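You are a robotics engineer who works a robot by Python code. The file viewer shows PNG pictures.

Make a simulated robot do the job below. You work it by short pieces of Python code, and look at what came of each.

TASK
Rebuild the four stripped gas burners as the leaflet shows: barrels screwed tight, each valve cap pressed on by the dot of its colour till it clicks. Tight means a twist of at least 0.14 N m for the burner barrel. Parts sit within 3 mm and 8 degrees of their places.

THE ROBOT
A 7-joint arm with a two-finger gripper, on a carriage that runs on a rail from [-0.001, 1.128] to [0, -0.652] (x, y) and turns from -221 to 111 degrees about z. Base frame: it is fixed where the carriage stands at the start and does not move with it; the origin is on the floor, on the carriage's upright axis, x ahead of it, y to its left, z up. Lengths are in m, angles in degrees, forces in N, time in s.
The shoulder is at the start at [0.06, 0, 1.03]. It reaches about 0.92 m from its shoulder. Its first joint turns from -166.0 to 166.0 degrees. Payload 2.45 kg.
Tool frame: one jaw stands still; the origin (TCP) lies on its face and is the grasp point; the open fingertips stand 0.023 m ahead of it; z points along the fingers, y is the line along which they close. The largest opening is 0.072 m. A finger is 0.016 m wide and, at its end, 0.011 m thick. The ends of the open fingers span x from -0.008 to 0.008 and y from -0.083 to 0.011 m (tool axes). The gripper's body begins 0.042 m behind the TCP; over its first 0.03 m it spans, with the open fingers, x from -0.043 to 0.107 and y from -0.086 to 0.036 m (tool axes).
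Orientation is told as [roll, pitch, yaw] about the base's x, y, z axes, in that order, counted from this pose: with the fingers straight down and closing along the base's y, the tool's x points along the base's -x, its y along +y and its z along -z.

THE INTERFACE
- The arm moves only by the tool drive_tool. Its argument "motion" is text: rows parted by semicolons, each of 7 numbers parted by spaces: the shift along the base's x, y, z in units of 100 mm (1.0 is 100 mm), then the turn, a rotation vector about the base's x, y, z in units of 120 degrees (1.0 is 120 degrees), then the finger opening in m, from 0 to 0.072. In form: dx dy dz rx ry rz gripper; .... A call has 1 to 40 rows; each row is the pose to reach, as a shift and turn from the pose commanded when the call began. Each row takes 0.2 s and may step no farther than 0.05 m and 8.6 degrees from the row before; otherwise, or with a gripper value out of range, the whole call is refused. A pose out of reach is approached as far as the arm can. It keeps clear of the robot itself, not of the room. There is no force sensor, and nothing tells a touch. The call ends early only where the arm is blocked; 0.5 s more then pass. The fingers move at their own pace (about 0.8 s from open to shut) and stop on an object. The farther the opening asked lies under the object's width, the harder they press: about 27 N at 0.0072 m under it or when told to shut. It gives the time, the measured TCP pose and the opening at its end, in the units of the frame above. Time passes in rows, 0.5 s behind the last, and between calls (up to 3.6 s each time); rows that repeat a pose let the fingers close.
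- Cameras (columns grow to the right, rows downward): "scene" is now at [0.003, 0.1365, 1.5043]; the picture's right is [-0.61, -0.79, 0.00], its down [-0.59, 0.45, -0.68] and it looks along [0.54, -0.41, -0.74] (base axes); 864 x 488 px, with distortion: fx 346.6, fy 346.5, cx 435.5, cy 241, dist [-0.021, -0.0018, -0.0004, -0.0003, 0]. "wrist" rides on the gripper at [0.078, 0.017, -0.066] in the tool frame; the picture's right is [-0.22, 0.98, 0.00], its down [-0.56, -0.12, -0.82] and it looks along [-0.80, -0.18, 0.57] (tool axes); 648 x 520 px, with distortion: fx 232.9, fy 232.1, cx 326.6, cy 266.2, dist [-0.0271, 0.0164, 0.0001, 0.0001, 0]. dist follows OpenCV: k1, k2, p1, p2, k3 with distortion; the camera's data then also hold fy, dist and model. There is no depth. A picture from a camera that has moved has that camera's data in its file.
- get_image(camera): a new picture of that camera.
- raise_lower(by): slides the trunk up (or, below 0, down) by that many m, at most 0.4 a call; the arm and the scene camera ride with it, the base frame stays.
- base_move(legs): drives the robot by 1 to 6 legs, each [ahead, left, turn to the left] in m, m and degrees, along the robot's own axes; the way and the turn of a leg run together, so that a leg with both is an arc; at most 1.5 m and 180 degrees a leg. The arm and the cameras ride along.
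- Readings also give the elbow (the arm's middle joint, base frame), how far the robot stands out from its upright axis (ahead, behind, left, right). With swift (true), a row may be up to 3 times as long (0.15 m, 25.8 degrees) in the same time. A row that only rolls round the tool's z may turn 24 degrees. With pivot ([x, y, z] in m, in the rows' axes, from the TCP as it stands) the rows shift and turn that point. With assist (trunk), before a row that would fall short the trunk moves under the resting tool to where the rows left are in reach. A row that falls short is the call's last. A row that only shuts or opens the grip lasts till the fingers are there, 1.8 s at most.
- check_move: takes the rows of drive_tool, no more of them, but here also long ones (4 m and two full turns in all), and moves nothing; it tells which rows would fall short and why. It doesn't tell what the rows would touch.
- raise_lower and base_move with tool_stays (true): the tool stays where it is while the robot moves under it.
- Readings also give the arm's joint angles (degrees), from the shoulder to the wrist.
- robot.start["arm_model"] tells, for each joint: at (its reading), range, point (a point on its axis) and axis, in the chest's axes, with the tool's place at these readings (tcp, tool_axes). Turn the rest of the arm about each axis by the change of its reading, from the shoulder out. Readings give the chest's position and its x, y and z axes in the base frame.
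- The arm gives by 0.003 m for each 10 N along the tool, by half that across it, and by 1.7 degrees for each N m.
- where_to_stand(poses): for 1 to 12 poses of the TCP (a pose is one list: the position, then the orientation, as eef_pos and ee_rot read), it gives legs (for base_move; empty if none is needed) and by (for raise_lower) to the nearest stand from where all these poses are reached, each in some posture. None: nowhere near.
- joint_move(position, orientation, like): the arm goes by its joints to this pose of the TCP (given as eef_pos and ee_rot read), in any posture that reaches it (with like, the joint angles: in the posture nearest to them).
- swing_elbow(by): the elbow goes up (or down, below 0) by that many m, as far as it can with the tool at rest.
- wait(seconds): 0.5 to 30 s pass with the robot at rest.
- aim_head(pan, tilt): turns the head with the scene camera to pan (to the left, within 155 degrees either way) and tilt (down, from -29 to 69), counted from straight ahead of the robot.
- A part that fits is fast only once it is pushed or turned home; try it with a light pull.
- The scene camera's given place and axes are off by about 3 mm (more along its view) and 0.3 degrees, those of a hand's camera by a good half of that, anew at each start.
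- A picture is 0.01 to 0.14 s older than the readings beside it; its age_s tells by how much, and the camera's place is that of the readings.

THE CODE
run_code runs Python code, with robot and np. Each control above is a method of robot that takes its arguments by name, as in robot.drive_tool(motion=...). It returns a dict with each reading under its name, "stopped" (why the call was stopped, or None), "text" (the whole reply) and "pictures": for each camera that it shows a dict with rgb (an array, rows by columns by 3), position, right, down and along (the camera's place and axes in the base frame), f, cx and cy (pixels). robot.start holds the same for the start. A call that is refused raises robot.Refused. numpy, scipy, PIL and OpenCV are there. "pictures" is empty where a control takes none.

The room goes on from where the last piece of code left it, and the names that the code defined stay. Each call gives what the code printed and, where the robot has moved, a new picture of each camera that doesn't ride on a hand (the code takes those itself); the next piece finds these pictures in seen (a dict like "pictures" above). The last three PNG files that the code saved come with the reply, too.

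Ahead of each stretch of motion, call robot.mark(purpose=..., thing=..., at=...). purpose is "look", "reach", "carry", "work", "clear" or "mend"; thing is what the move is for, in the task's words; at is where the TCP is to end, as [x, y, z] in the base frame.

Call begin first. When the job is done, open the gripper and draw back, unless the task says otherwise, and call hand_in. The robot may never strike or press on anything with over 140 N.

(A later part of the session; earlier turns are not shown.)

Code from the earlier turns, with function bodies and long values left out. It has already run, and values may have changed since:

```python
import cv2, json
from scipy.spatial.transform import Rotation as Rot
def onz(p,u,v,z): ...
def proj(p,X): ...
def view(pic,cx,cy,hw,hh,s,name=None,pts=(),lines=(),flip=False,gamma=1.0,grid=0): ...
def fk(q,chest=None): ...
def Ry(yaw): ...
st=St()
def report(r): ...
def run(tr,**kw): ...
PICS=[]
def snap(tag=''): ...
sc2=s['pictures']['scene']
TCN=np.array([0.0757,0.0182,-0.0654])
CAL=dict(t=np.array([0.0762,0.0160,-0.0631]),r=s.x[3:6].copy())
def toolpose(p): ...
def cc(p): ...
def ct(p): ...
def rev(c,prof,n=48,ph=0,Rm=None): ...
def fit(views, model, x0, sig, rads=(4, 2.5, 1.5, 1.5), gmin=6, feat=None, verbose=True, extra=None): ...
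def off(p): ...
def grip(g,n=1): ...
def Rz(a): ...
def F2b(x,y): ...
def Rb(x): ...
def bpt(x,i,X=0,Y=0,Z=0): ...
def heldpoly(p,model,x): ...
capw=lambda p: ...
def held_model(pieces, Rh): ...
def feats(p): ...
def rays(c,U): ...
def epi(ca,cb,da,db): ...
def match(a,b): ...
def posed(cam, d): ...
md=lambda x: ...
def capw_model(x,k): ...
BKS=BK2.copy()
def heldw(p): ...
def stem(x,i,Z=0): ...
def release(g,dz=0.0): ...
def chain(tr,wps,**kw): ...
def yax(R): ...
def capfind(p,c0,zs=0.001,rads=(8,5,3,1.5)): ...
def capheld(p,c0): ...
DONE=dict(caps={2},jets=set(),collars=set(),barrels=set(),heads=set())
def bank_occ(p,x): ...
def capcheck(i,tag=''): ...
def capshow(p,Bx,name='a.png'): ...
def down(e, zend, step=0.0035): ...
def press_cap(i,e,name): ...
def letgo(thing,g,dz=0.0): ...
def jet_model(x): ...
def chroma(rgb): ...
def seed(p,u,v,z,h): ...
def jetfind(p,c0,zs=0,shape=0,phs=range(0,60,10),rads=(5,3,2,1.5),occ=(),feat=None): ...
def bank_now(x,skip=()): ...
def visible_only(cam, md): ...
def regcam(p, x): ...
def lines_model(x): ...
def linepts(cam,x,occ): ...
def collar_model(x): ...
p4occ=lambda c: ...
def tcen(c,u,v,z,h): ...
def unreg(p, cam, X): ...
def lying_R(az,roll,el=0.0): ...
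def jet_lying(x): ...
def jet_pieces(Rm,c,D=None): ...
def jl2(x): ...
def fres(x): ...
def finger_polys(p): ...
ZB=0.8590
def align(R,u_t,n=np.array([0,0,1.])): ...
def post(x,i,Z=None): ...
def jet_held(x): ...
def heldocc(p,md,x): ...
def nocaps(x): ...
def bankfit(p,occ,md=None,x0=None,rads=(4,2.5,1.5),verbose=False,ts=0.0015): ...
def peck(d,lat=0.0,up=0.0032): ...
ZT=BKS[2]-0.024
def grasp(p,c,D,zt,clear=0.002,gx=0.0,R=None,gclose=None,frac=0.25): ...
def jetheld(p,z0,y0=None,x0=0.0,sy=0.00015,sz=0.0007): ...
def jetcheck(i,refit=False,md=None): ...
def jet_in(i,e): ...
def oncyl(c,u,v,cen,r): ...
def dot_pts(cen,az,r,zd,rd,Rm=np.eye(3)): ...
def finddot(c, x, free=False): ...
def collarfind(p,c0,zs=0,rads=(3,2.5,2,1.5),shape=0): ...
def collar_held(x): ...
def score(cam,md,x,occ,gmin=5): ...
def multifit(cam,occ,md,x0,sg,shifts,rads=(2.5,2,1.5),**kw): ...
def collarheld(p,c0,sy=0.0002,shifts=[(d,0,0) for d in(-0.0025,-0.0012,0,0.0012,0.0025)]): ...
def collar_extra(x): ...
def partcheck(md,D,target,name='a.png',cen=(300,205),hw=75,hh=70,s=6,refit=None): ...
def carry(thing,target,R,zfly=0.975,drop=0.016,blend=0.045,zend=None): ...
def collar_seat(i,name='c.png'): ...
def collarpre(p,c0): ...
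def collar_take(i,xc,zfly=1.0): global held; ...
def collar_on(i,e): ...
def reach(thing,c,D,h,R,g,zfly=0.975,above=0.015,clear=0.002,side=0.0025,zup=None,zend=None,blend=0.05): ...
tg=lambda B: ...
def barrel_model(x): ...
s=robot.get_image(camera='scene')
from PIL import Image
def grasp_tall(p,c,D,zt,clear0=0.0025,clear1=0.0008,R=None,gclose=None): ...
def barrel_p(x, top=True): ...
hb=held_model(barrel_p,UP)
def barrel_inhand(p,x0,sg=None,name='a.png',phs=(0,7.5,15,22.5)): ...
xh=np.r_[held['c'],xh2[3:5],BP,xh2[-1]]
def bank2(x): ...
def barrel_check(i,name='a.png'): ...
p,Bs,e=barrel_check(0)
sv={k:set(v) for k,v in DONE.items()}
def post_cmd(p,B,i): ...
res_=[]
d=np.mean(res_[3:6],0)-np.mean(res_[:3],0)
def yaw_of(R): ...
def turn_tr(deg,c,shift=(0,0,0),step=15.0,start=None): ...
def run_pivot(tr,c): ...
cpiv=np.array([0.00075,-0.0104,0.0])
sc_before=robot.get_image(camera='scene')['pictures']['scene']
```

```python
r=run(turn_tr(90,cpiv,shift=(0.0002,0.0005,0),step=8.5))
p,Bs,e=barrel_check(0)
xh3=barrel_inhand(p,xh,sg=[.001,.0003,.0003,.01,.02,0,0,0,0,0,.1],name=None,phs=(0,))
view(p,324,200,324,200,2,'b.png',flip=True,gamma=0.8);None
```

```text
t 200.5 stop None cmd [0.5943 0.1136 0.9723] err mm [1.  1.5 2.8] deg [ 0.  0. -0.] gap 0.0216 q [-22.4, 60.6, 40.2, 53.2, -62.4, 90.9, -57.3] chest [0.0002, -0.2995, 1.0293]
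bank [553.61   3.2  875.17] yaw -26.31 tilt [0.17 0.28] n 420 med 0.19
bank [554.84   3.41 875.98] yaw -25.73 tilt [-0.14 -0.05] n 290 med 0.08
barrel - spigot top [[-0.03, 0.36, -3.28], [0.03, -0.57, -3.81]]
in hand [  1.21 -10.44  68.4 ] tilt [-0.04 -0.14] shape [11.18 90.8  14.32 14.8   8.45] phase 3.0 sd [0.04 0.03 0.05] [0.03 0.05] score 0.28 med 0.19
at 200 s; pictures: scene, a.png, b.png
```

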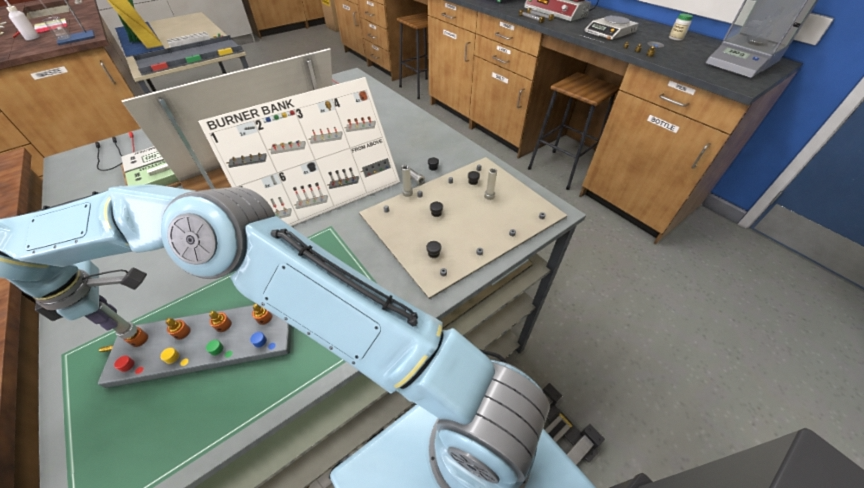

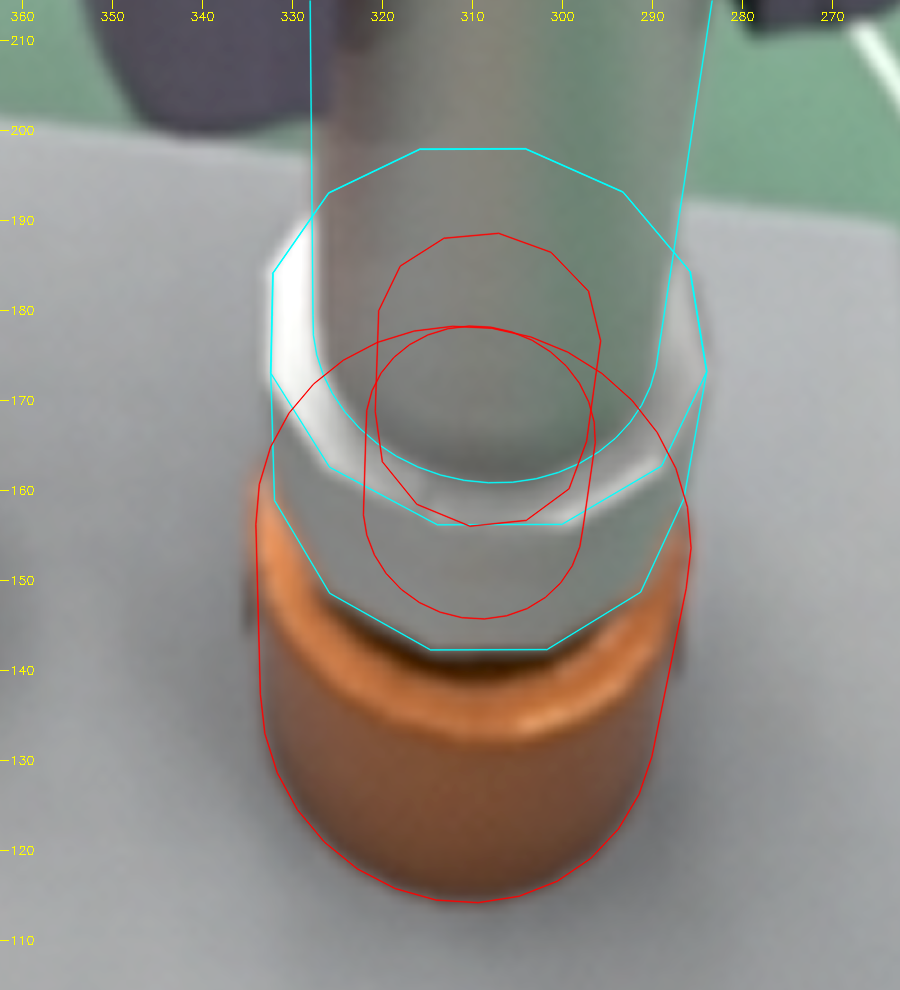

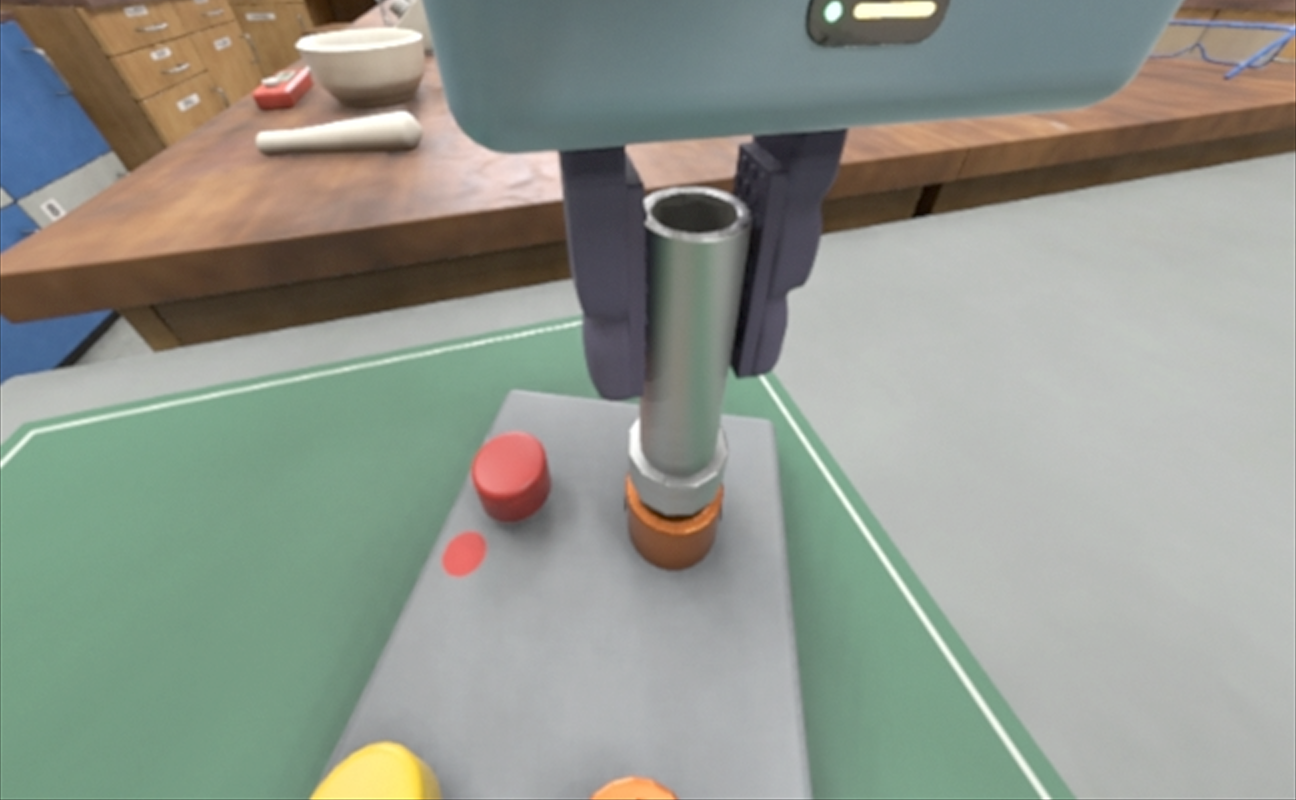

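```python
def bank_shift(a,b,pts=None,hw=9):
    out=[]
    X=[stem(BKS,i,0.015) for i in range(4)]+[bpt(BKS,i,Z=0.012) for i in (1,2)]
    ref=[(190,455),(75,358),(330,232),(436,208)]
    A=a['rgb'].astype(np.float32).mean(2);B=b['rgb'].astype(np.float32).mean(2)
    for u in [proj(a,x) for x in X[:4]]+[np.array(t,float) for t in ref]:
        u=np.round(np.ravel(u)).astype(int);sl=np.s_[u[1]-14:u[1]+15,u[0]-16:u[0]+17]
        W=np.eye(2,3,dtype=np.float32)
        try: cc_,W=cv2.findTransformECC(A[sl],B[sl],W,cv2.MOTION_TRANSLATION,(3,50,1e-5),None,1)
        except cv2.error: cc_=0
        out.append([*np.round(W[:,2],2).tolist(),round(cc_,3)])
    return out
print(np.array(bank_shift(sc_before,seen['scene'])))
print(np.array(bank_shift(s['pictures']['scene'],sc_before)))
view(seen['scene'],150,335,75,55,7,'a.png');None
```

```text
[[ 0.02   0.18   0.952]
 [ 0.12   0.01   0.97 ]
 [ 0.11  -0.04   0.989]
 [ 0.07  -0.02   0.992]
 [ 0.02  -0.01   0.997]
 [ 0.25   0.03   0.973]
 [ 0.14  -0.26   0.577]
 [-0.05   0.1    0.997]]
[[ 0.34  -0.45   0.833]
 [ 0.29  -0.06   0.954]
 [ 0.24   0.17   0.468]
 [-0.6    0.59   0.737]
 [ 0.11   0.08   0.981]
 [ 0.19  -0.01   0.974]
 [ 0.     0.     0.   ]
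 [ 0.13   0.01   0.988]]
at 200 s; pictures: a.png
```

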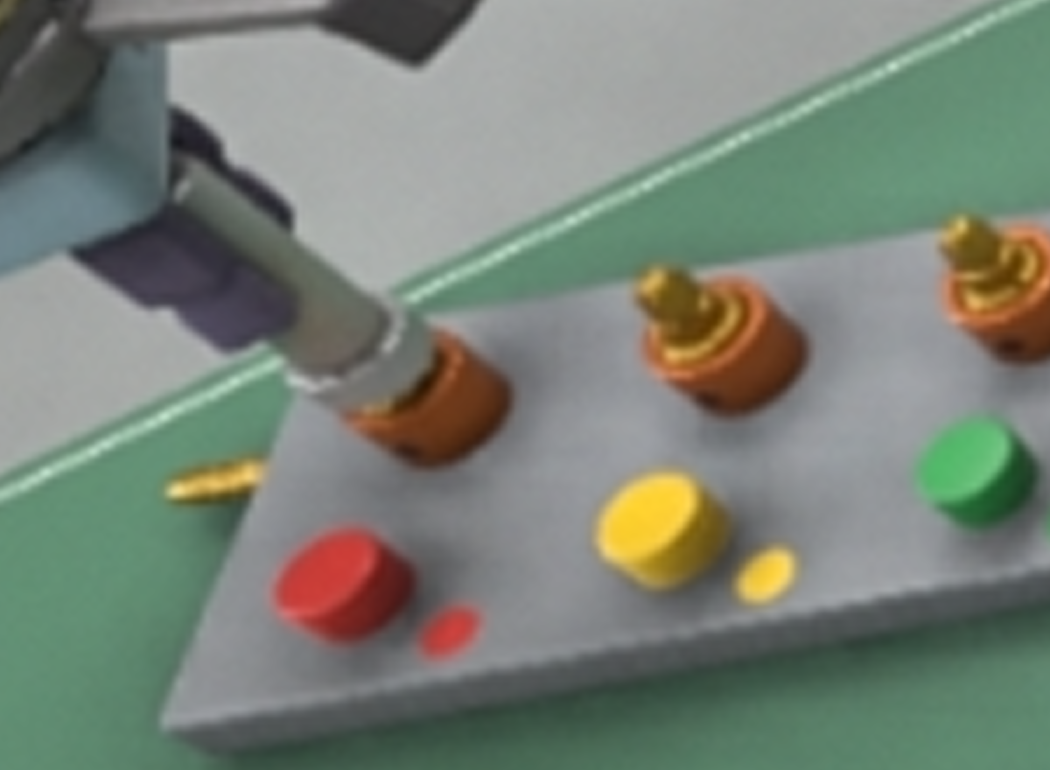

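```python
r=run(turn_tr(127.5,cpiv,shift=(0,0,-0.0003),step=8.5))
p,Bs,e=barrel_check(0)
xh3=barrel_inhand(p,xh,sg=[.001,.0003,.0003,.01,.02,0,0,0,0,0,.1],name=None)
print(np.array(bank_shift(sc_before,r['pictures']['scene'])) if 'scene' in r['pictures'] else r['pictures'].keys())
view(p,324,200,324,200,2,'b.png',flip=True,gamma=0.8);None
```

```text
t 203.8 stop None cmd [0.6122 0.1191 0.972 ] err mm [0.9 0.4 3. ] deg [-0.07  0.07  0.2 ] gap 0.0216 q [-29.7, 61.3, 21.8, 44.2, -46.8, 92.0, 60.1] chest [0.0002, -0.2993, 1.0292]
bank [553.25   5.25 875.57] yaw -26.23 tilt [-0.16 -0.04] n 1242 med 0.20
bank [553.29   5.36 875.54] yaw -26.23 tilt [-0.09  0.06] n 741 med 0.18
barrel - spigot top [[-0.15, 0.01, -4.34], [-0.23, -0.06, -4.35]]
in hand [  1.01 -10.39  68.66] tilt [ 0.1 -0. ] shape [11.18 90.8  14.32 14.8   8.45] phase 4.2 sd [0.05 0.03 0.07] [0.04 0.07] score 0.44 med 0.20
dict_keys([])
at 204 s; pictures: scene, a.png, b.png
```

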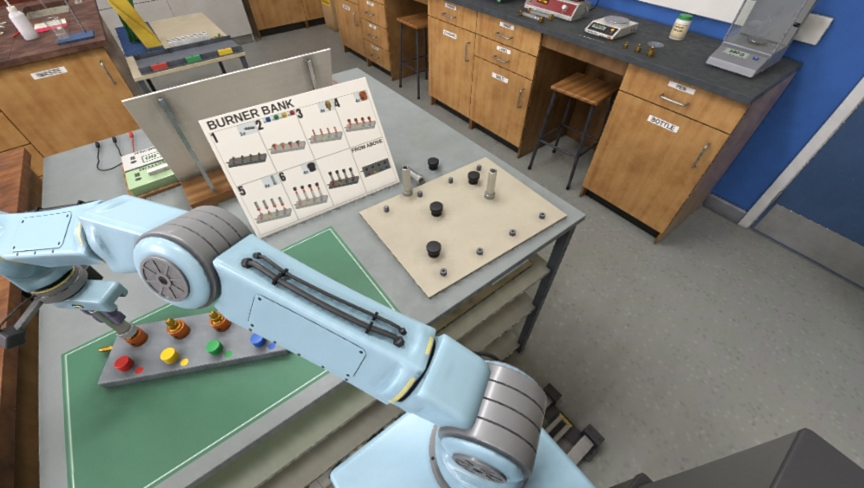

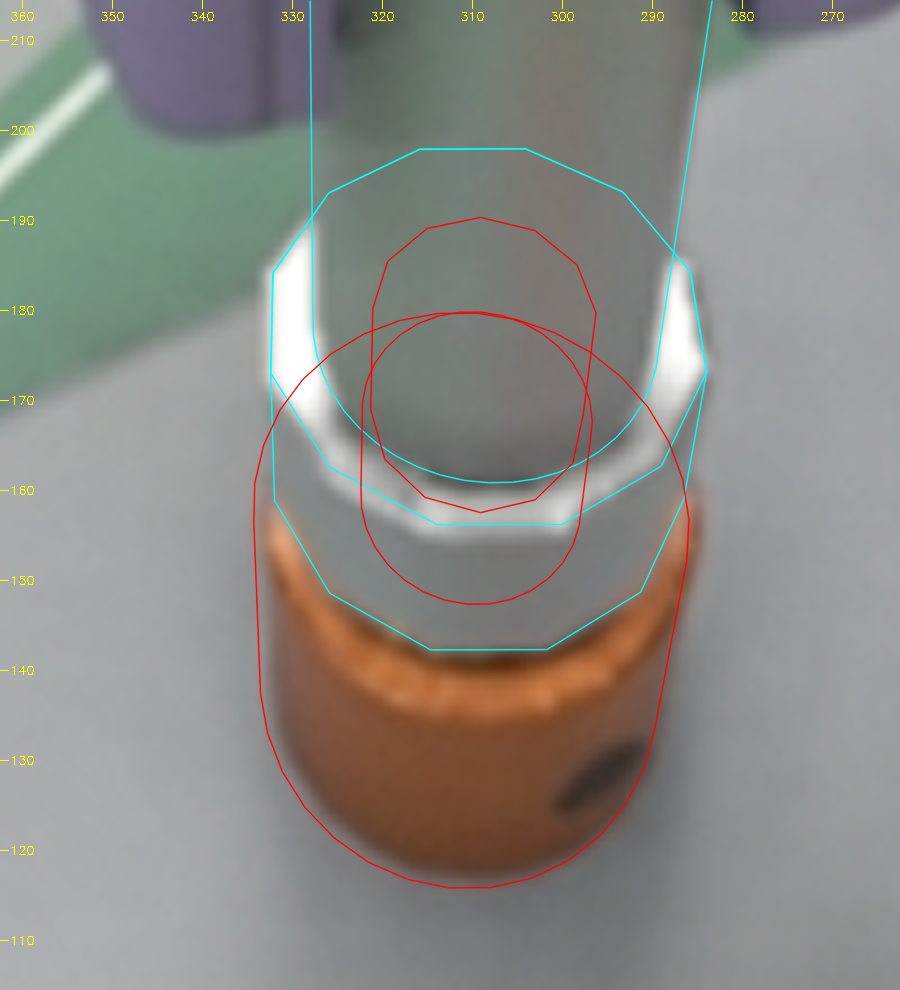

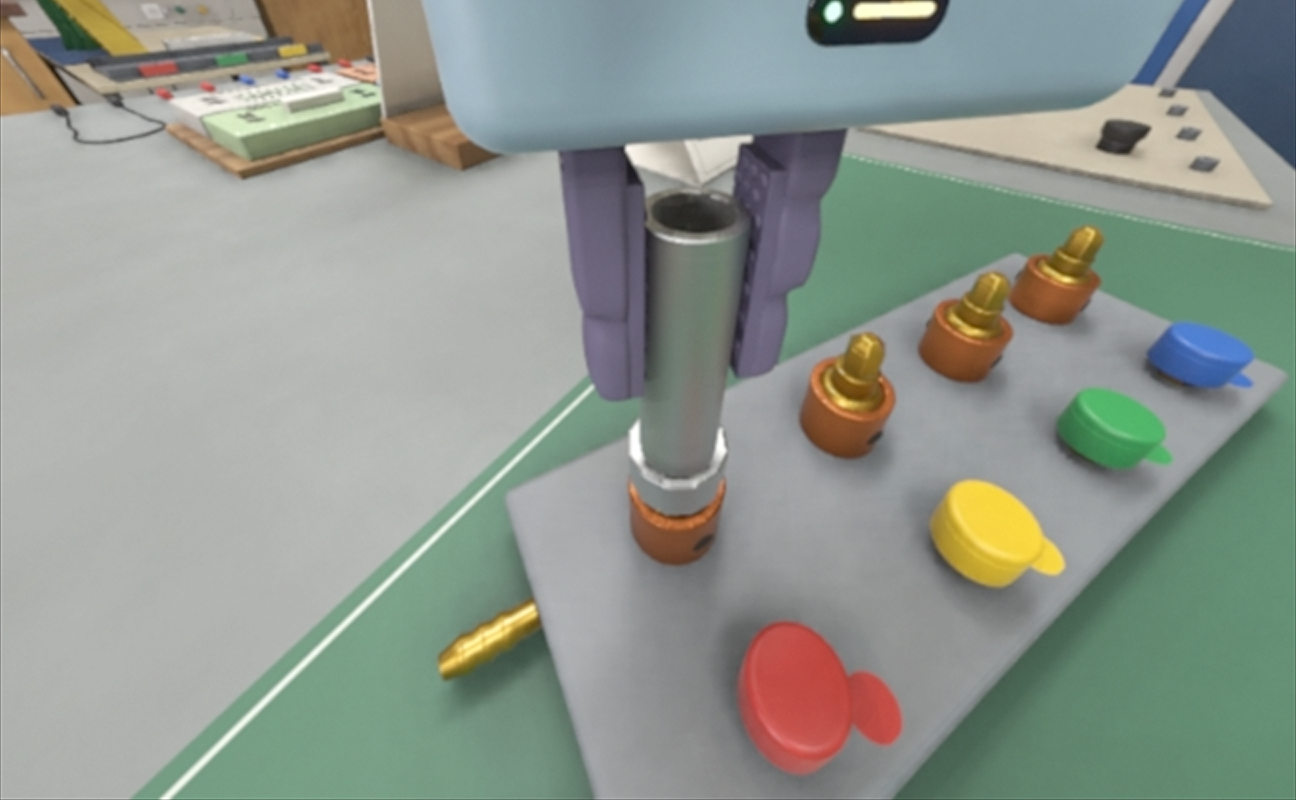

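```python
s2=seen['scene']
print(np.array(bank_shift(sc_before,s2)))
for i in range(4):
    u=proj(sc_before,stem(BKS,i,0.015));J=np.array([np.ravel(proj(sc_before,stem(BKS,i,0.015)+d))-np.ravel(u) for d in ([0.001,0,0],[0,0.001,0])]).T
    sh=np.array(bank_shift(sc_before,s2)[i][:2]);print(i,'mm',np.round(np.linalg.solve(J,sh),2))
A=view(sc_before,190,335,110,60,5);B=view(s2,190,335,110,60,5)
Image.fromarray(np.vstack([A,B])).save('a.png')
# nut and collar, side by side, for the last pictures
Image.fromarray(np.hstack([view(q,310,150,32,45,6,flip=True,gamma=0.8,grid=10) for q in PICS[-4:]])).save('b.png')
```

```text
[[ 0.09  -0.01   0.983]
 [-0.02   0.07   0.988]
 [ 0.07  -0.05   0.988]
 [-0.45   0.58   0.66 ]
 [-0.29   0.16   0.963]
 [ 0.11   0.05   0.991]
 [-0.11  -0.01   0.737]
 [-0.1    0.06   0.998]]
0 mm [-0.08 -0.14]
1 mm [-0.13  0.06]
2 mm [ 0.03 -0.13]
3 mm [-0.68  1.1 ]
at 204 s; pictures: a.png, b.png
```

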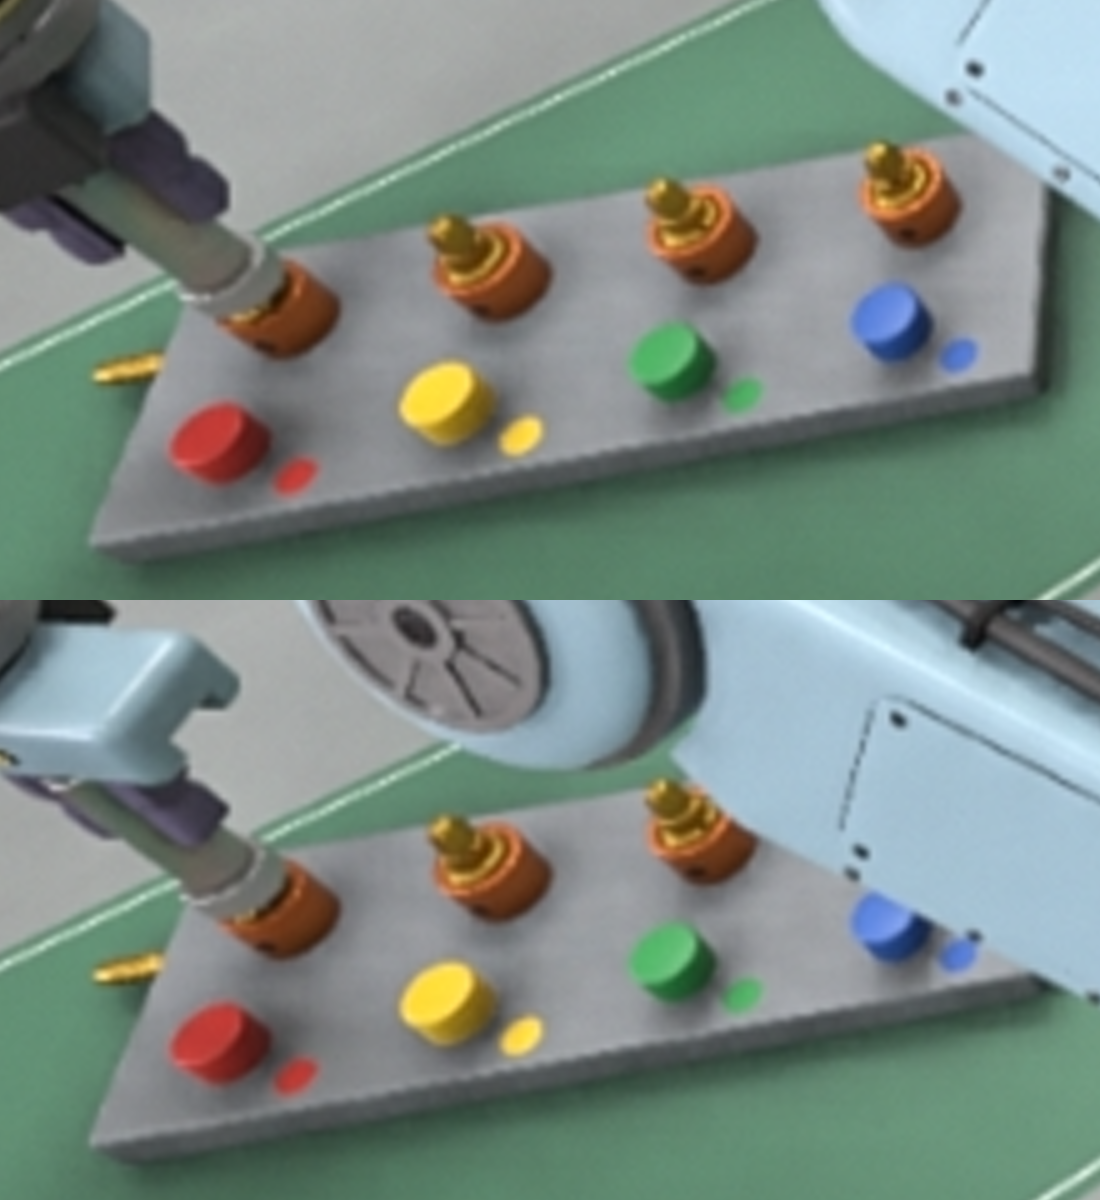

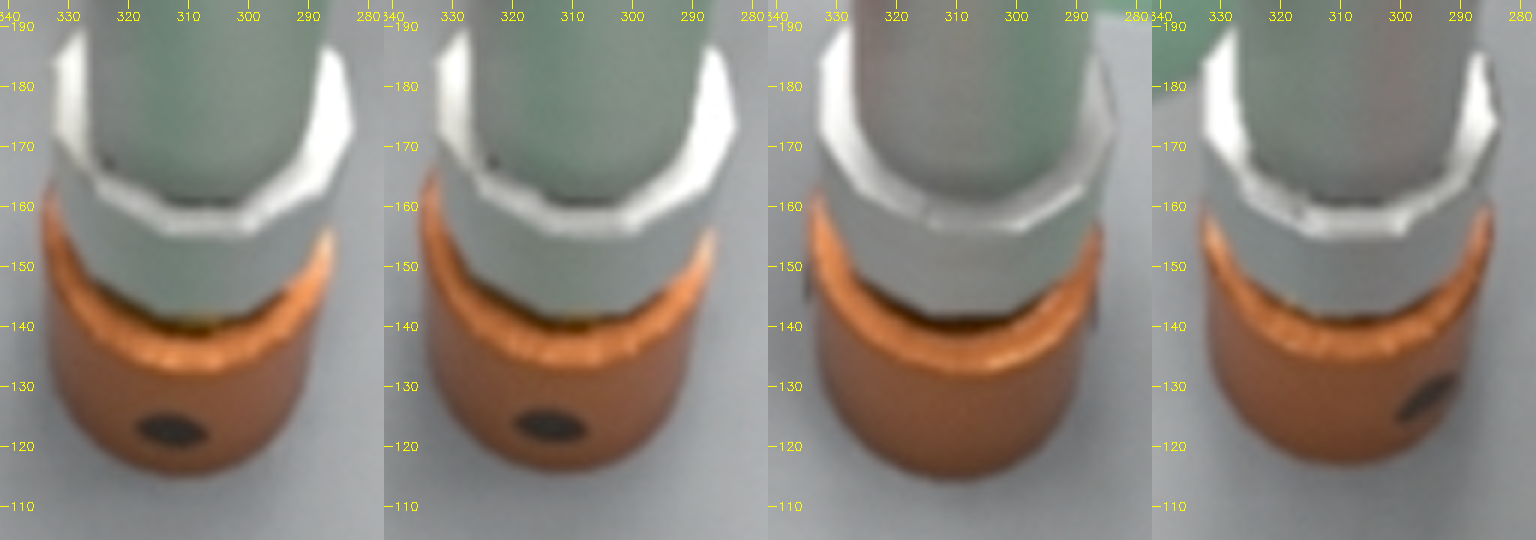

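```python
print([q.get('age_s') for q in PICS[-5:]])
p,Bs,e=barrel_check(0)
print(p.get('age_s'),p.keys(),off(p),yaw_of(toolpose(p)[1]),yaw_of(st.R))
xh3=barrel_inhand(p,xh,sg=[.001,.0003,.0003,.01,.02,0,0,0,0,0,.1],name=None)
g=robot.get_image(camera='wrist');print(g['text'])
```

```text
[0.134, 0.12, 0.137, 0.126, 0.132]
bank [553.25   5.23 875.55] yaw -26.23 tilt [-0.17 -0.04] n 1238 med 0.21
bank [553.28   5.35 875.51] yaw -26.22 tilt [-0.09  0.08] n 742 med 0.18
barrel - spigot top [[-0.14, 0.02, -4.29], [-0.23, -0.05, -4.31]]
0.132 dict_keys(['position', 'right', 'down', 'along', 'f', 'cx', 'cy', 'fy', 'dist', 'model', 'age_s', 'rgb', 'tag', 'cmd', 'meas', 'gap', 'q', 'chest']) [0.002 0.001 0.003] -42.2992024835726 -42.49999999999999
in hand [  1.03 -10.31  68.6 ] tilt [ 0.13 -0.07] shape [11.18 90.8  14.32 14.8   8.45] phase 3.9 sd [0.05 0.03 0.07] [0.04 0.07] score 0.45 med 0.19
taken
at 204 s; pictures: a.png
```

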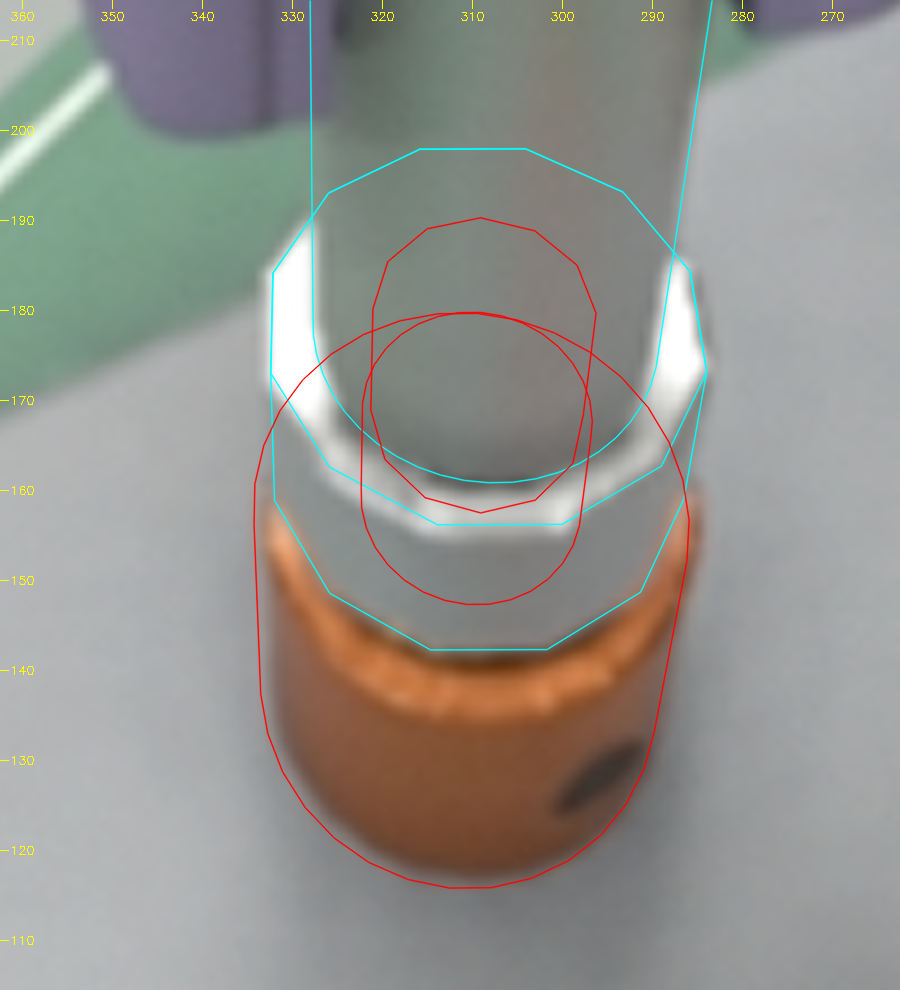

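```python
r=run(turn_tr(17,cpiv,step=5.7))
p,Bs,e=barrel_check(0)
xh3=barrel_inhand(p,xh,sg=[.001,.0003,.0003,.01,.02,0,0,0,0,0,.1],name=None)
s3=robot.get_image(camera='scene')['pictures']['scene'];print(np.array(bank_shift(sc_before,s3))[:4].tolist())
Image.fromarray(np.hstack([view(q,310,150,32,45,8,flip=True,gamma=0.8,grid=10) for q in PICS[-2:]])).save('b.png')
```

```text
t 204.6 stop None cmd [0.6139 0.1165 0.972 ] err mm [0.8 0.5 3.1] deg [0.12 0.19 0.3 ] gap 0.0216 q [-29.5, 61.3, 21.8, 44.3, -46.8, 91.9, 76.8] chest [0.0002, -0.2994, 1.0294]
bank [552.09   5.87 876.13] yaw -26.58 tilt [-0.31 -0.06] n 954 med 0.21
bank [552.09   5.95 875.97] yaw -26.58 tilt [-0.22  0.13] n 541 med 0.18
barrel - spigot top [[0.01, 0.17, -4.34], [-0.11, 0.15, -4.17]]
in hand [  1.27 -10.53  68.21] tilt [-0.57 -0.69] shape [11.18 90.8  14.32 14.8   8.45] phase 1.4 sd [0.05 0.04 0.07] [0.05 0.06] score 0.51 med 0.27
[[0.009999999776482582, 0.18000000715255737, 0.977], [-0.07999999821186066, 0.2199999988079071, 0.973], [0.07999999821186066, 0.03999999910593033, 0.992], [-0.3199999928474426, 0.3799999952316284, 0.71]]
at 205 s; pictures: scene, a.png, b.png
```

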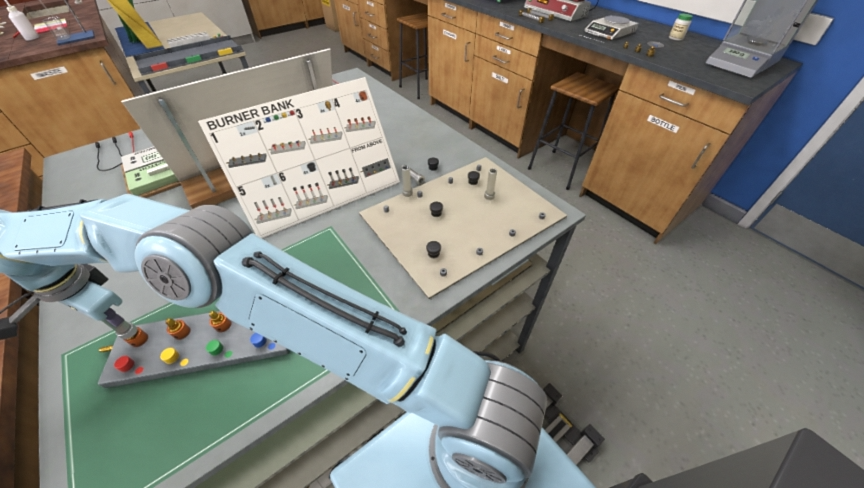

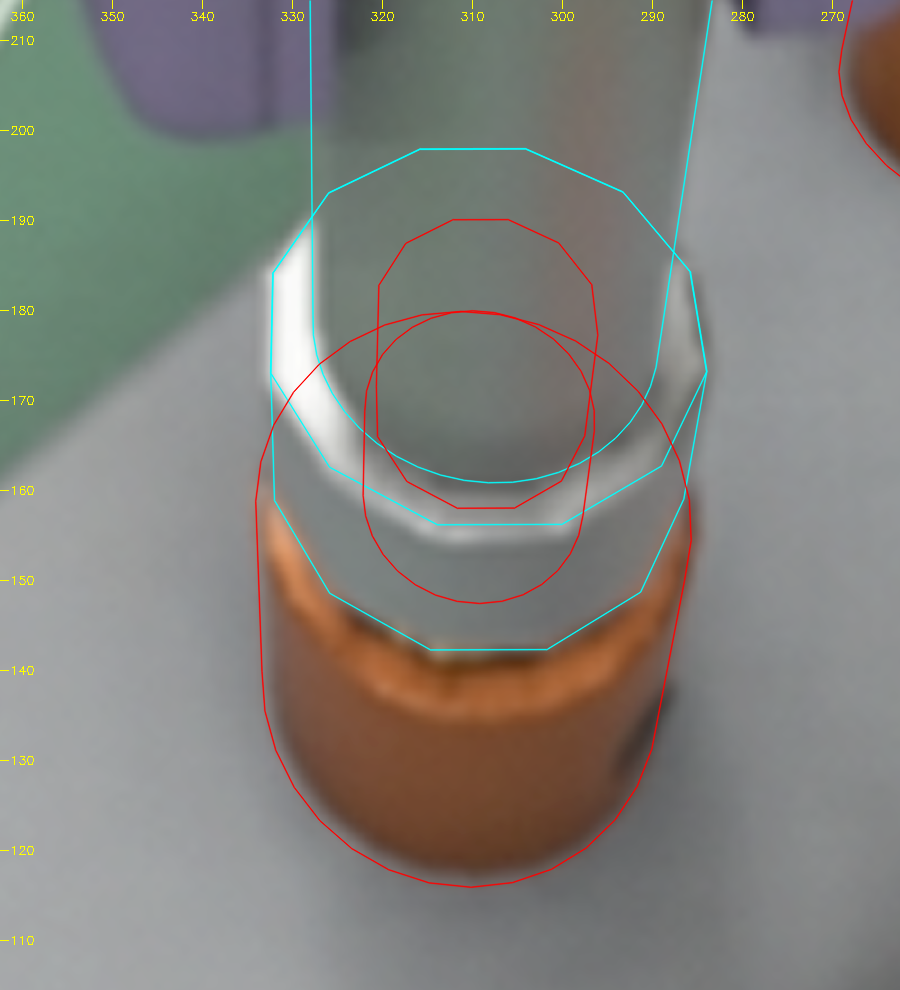

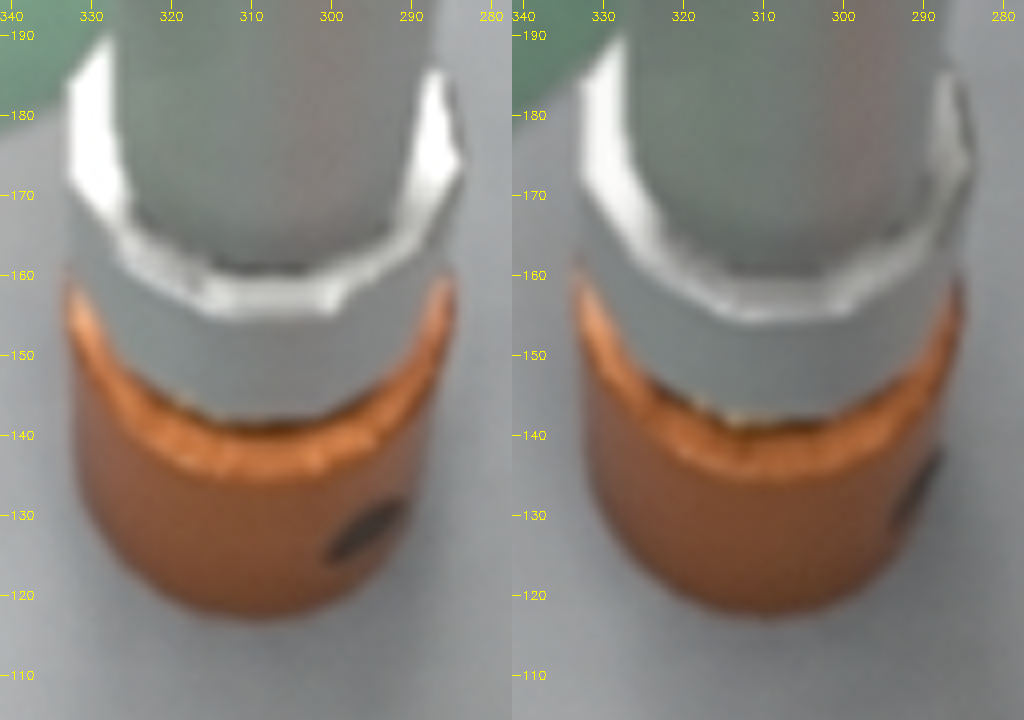

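```python
def overlay_world(p,name):
    c=cc(p);sc_=sc_before
    mat=[onz(sc2,*np.array(t)/2,ZT) for t in ((660,452),(814,642),(122,709))]
    brd=[onz(sc2,*np.array(t)/2,ZB) for t in ((718,425),(858,591),(975,315))]+[onz(s['pictures']['scene'],1134/2,430/2,ZB)]
    pts=[np.ravel(proj(c,X)) for X in mat+brd if (X-c['position'])@c['along']>0.05]
    pts=[q for q in pts if abs(q[0])<2000 and abs(q[1])<2000]
    return view(p,162,290,162,90,4,name,pts=pts,flip=True,gamma=0.9)
Image.fromarray(np.vstack([overlay_world(PICS[80],None),overlay_world(PICS[-2],None)])).save('a.png')
for q in [PICS[k] for k in (78,79,80,81)]+PICS[-8:]:
    pt,Rt=toolpose(q);print(np.round((pt-q['cmd'][0])*1000,1),np.round((q['meas'][0]-q['cmd'][0])*1000,1),np.round(np.degrees(Rot.from_matrix(Rt@q['cmd'][1].T).as_rotvec()),2),q['q'],np.round((fk(q['q'],np.array(q['chest']))[:3,3]-q['cmd'][0])*1000,1),round(yaw_of(fk(q['q'])[:3,:3])-yaw_of(q['cmd'][1]),2))
print(TCN)
```

```text
[0.3 2.2 0.2] [1.9 1.3 0.4] [-0.09 -0.04 -0.  ] [-33.1, 63.1, 13.5, 45.4, -37.7, 86.2, 42.9] [1.5 1.5 0.8] -0.15
[1.  0.2 0.4] [2.8 1.6 0.6] [-0.07 -0.01 -0.15] [-32.8, 63.3, 13.6, 46.6, -37.2, 84.5, 43.7] [2.2 0.6 0.9] -0.26
[0.1 0.6 1.8] [0.8 1.8 1.8] [ 0.01 -0.   -0.21] [-32.7, 64.4, 13.6, 48.2, -36.4, 81.2, 45.4] [1.1 0.1 1.8] -0.34
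[-0.2  1.5  0.4] [ 1.2  1.3 -0.4] [-0.14  0.03 -0.07] [-32.7, 64.5, 13.6, 48.3, -36.4, 81.0, 45.4] [ 1.1  0.1 -0.1] -0.22
[4.2 1.5 1.1] [ 1.5 -0.3 -0.2] [-0.08 -0.13  0.09] [-20.0, 60.9, 46.5, 50.6, -69.7, 97.3, -150.0] [ 1.5 -2.2 -0.1] -0.01
[4.8 1.5 0.4] [0.4 0.4 0.3] [ 0.01 -0.18  0.06] [-19.4, 61.8, 46.6, 52.6, -69.3, 94.3, -147.8] [ 2.2 -2.  -0.2] -0.05
[6.  2.  0.6] [1.9 0.5 0.6] [0.04 0.04 0.17] [-19.0, 62.1, 46.7, 53.3, -69.1, 93.3, -147.3] [ 2.7 -2.3  0.9] 0.01
[5.9 1.9 3.6] [1.8 0.5 3.5] [ 0.11 -0.05  0.15] [-19.0, 62.1, 46.7, 53.4, -69.0, 93.1, -147.1] [ 2.2 -2.   3.5] -0.05
[ 2.2 -0.5  3.7] [1.  1.5 2.8] [ 0.01 -0.07 -0.03] [-22.4, 60.6, 40.2, 53.2, -62.4, 90.9, -57.3] [ 1.7 -0.6  2.1] -0.06
[2. 1. 3.] [0.9 0.4 3. ] [-0.01  0.09  0.2 ] [-29.7, 61.3, 21.8, 44.2, -46.8, 92.0, 60.1] [ 2.6 -0.4  2.1] 0.1
[2. 1. 3.] [0.9 0.4 3. ] [-0.01  0.09  0.2 ] [-29.7, 61.3, 21.8, 44.2, -46.8, 92.0, 60.1] [ 2.6 -0.4  2.1] 0.1
[1.5 1.5 3.3] [0.8 0.5 3.1] [-0.07  0.07  0.32] [-29.5, 61.3, 21.8, 44.3, -46.8, 91.9, 76.8] [2.2 0.1 1.8] 0.28
[ 0.0757  0.0182 -0.0654]
at 205 s; pictures: a.png
```

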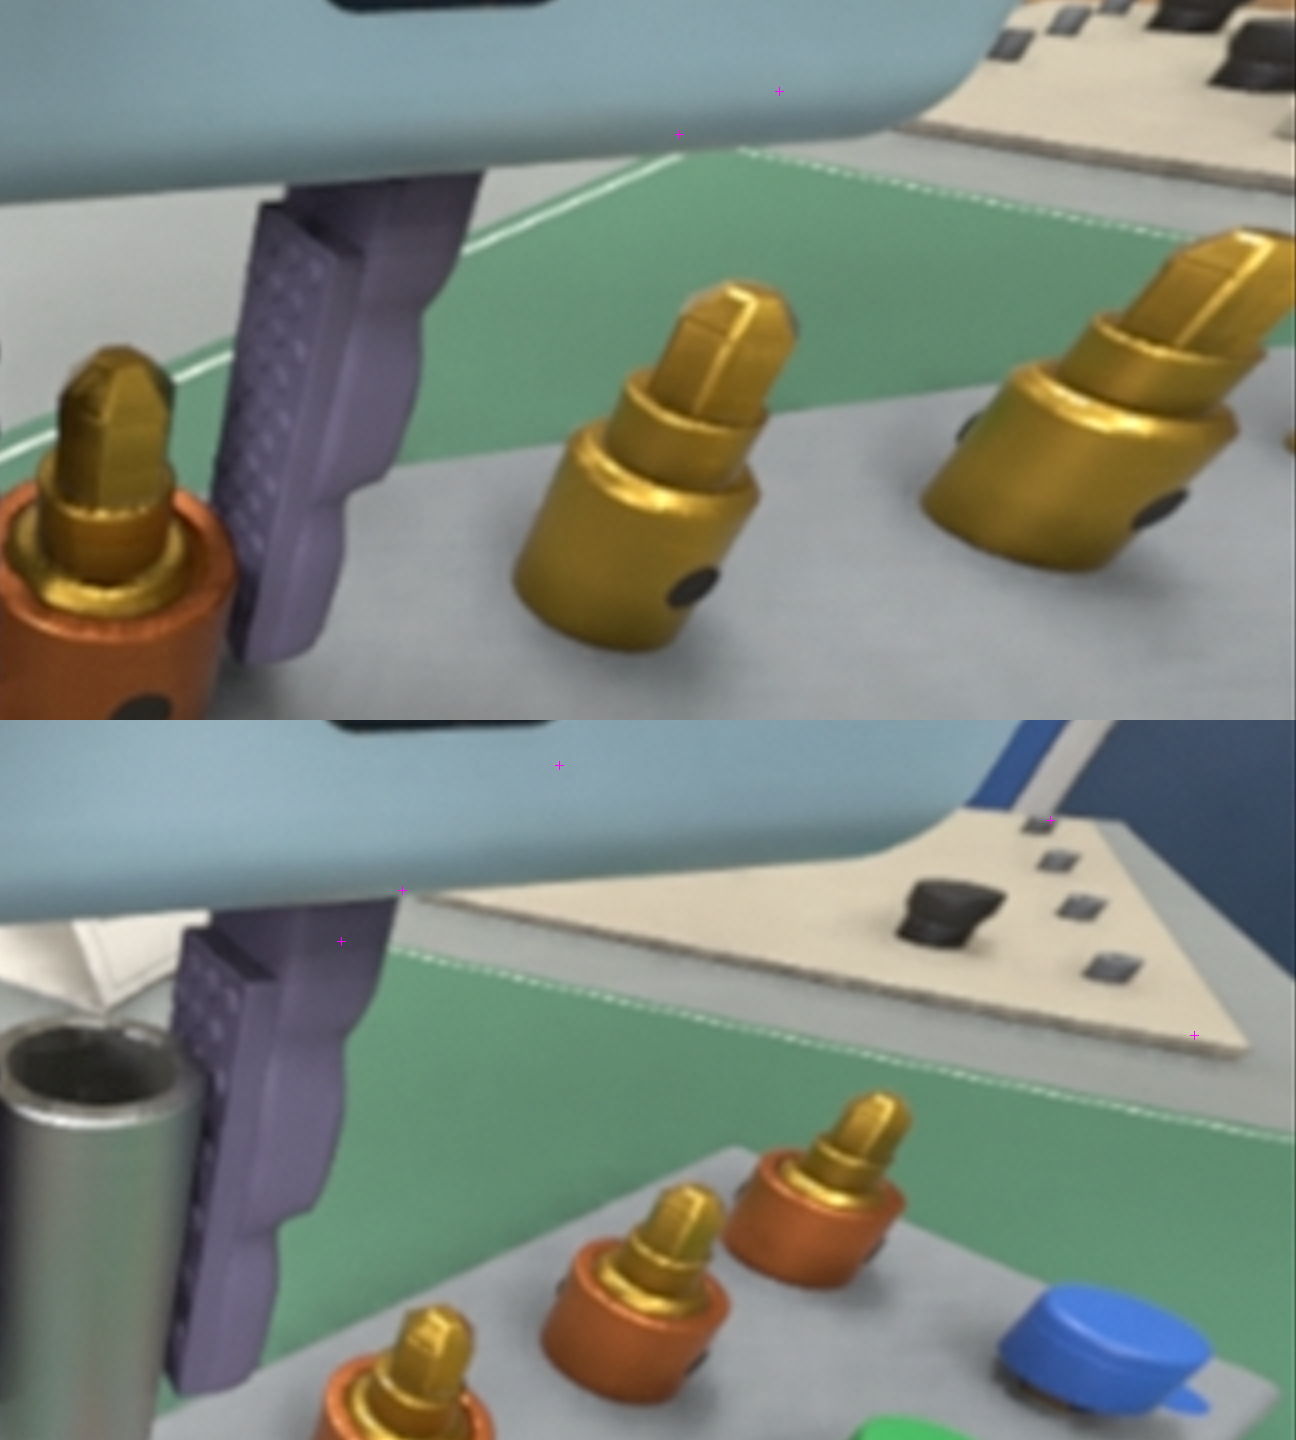

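```python
def freefit(p,md=bank_now):
    occ=finger_polys(p)+heldocc(p,hb,xh);x=bankfit(p,occ,md)
    sg=np.zeros(21);sg[:4]=[.003,.003,.003,.02];sg[19:]=0.02
    x=fit([(cc(p),occ)],visible_only(cc(p),md),x,sg,rads=(1.5,1.2,1.2),verbose=False)
    print('   free',np.round(x[:3]*1000,2),'yaw %.2f'%np.degrees(x[3]),'tilt',np.round(np.degrees(x[19:]),2),'sd',np.round(np.degrees(fit.sd[[3,19,20]]),2),'med %.2f'%fit.med);return x
for q in PICS[-8:]: xf=freefit(q)
def ortho(p,x0,x1,y0,y1,res,z):
    xs=np.arange(x1,x0,-res);ys=np.arange(y1,y0,-res);Y,X=np.meshgrid(ys,xs)
    P=np.c_[X.ravel(),Y.ravel(),np.full(X.size,z)];c=cc(p) if 'cmd' in p else p
    u=proj(c,P).astype(np.float32);d=P-c['position'];bad=(d@c['along'])/np.linalg.norm(d,axis=1)<0.35;u[bad]=-10
    return cv2.remap(np.ascontiguousarray(p['rgb']),u[:,0].reshape(X.shape),u[:,1].reshape(X.shape),cv2.INTER_CUBIC)
ims=[ortho(q,0.28,0.78,-0.5,0.3,0.001,ZT) for q in (PICS[78],PICS[-2],PICS[-1],PICS[-8])]
Image.fromarray(np.vstack([np.hstack(ims[:2]),np.hstack(ims[2:])])).save('a.png')
```

```text
bank [557.92   5.53 876.58] yaw -25.19 tilt [ 0.04 -0.02] n 293 med 0.08
   free [558.01   5.53 876.66] yaw -25.23 tilt [0.11 0.01] sd [0.07 0.17 0.34] med 0.17
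bank [559.1    4.91 875.53] yaw -25.17 tilt [ 0.16 -0.05] n 298 med 0.09
   free [559.25   4.97 875.35] yaw -25.25 tilt [0.45 0.35] sd [0.07 0.17 0.33] med 0.07
bank [560.33   5.88 875.56] yaw -25.17 tilt [ 0.08 -0.  ] n 309 med 0.17
   free [560.35   5.91 875.3 ] yaw -25.21 tilt [0.26 0.32] sd [0.07 0.14 0.3 ] med 0.09
bank [559.91   5.48 875.99] yaw -25.17 tilt [ 0.09 -0.01] n 309 med 0.09
   free [559.9    5.54 875.63] yaw -25.20 tilt [0.33 0.41] sd [0.07 0.16 0.33] med 0.08
bank [554.84   3.41 875.98] yaw -25.73 tilt [-0.14 -0.05] n 290 med 0.08
   free [555.07   3.3  876.67] yaw -25.64 tilt [-0.37 -0.14] sd [0.07 0.13 0.14] med 0.08
bank [553.29   5.36 875.54] yaw -26.23 tilt [-0.09  0.06] n 741 med 0.18
   free [553.28   5.34 875.5 ] yaw -26.23 tilt [-0.09  0.08] sd [0.01 0.04 0.09] med 0.18
bank [553.28   5.35 875.51] yaw -26.22 tilt [-0.09  0.08] n 742 med 0.18
   free [553.26   5.34 875.44] yaw -26.23 tilt [-0.08  0.13] sd [0.01 0.04 0.09] med 0.18
bank [552.09   5.95 875.97] yaw -26.58 tilt [-0.22  0.13] n 541 med 0.18
   free [552.05   5.9  875.85] yaw -26.58 tilt [-0.22  0.2 ] sd [0.01 0.05 0.11] med 0.17
at 205 s; pictures: a.png
```

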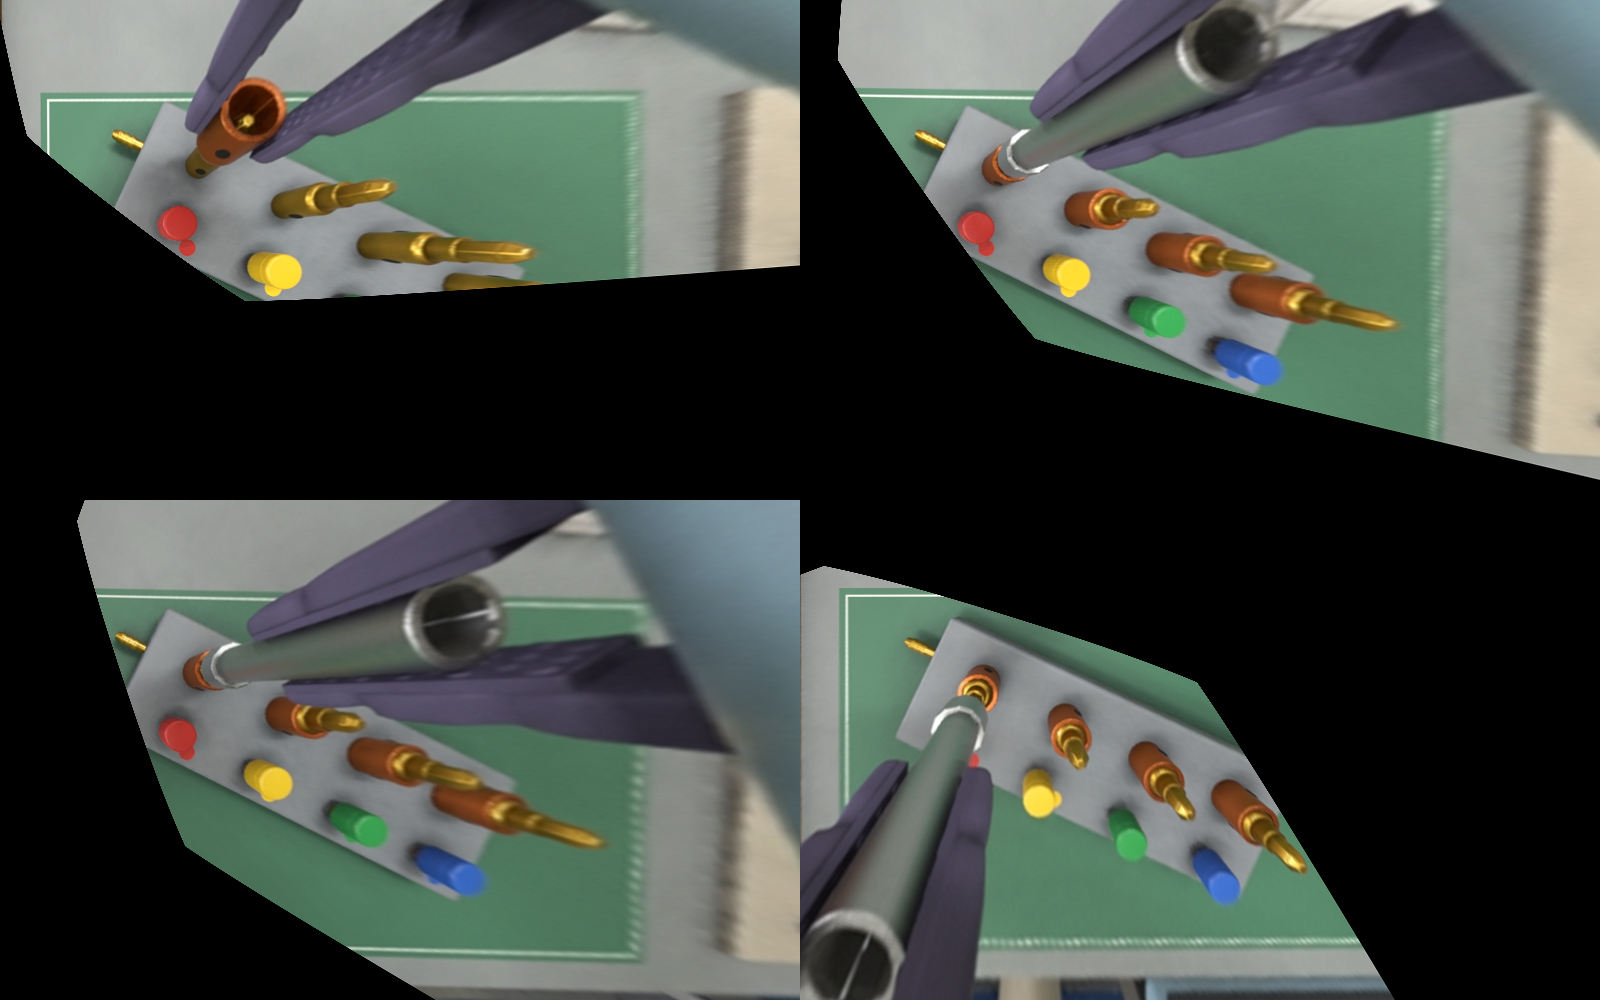

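```python
def tight_check(i,n=2):
    p=snap('barrel');occ=finger_polys(p)+heldocc(p,hb,xh);B=bankfit(p,occ,bank2)
    print('depth',np.round((heldw(p)-post(B,i,0.0357))*1000,2),'twist seen %.2f'%(np.degrees(BKS[3]-B[3])),'twist read %.2f'%((yaw_of(toolpose(p)[1])-yaw_of(st.R)+180)%360-180),'yaw %.1f'%yaw_of(st.R))
    s3=robot.get_image(camera='scene')['pictures']['scene'];print('caps px',np.round(np.array(bank_shift(sc_before,s3))[:4].astype(float),2).tolist())
    Image.fromarray(np.hstack([view(q,310,150,32,45,8,flip=True,gamma=0.8,grid=10) for q in PICS[-n:]])).save('b.png')
    return p,B
r=run(turn_tr(25,cpiv,step=8.5))
p,B=tight_check(0,3)
view(p,324,200,324,200,2,'a.png',flip=True,gamma=0.8);None
```

```text
t 205.6 stop None cmd [0.615  0.1122 0.972 ] err mm [2.4 0.  3. ] deg [0.1  0.01 0.2 ] gap 0.0216 q [-30.4, 60.3, 17.5, 45.4, -42.3, 90.5, 100.7] chest [0.0004, -0.2994, 1.0293]
bank [554.06   5.97 875.91] yaw -25.69 tilt [-0.23 -0.19] n 431 med 0.19
depth [ 0.41  0.52 -4.18] twist seen 0.55 twist read 0.17 yaw -84.5
caps px [[0.02, 0.02, 0.99], [-0.09, 0.2, 0.98], [0.05, 0.02, 0.99], [-0.34, 0.52, 0.67]]
at 206 s; pictures: scene, b.png, a.png
```

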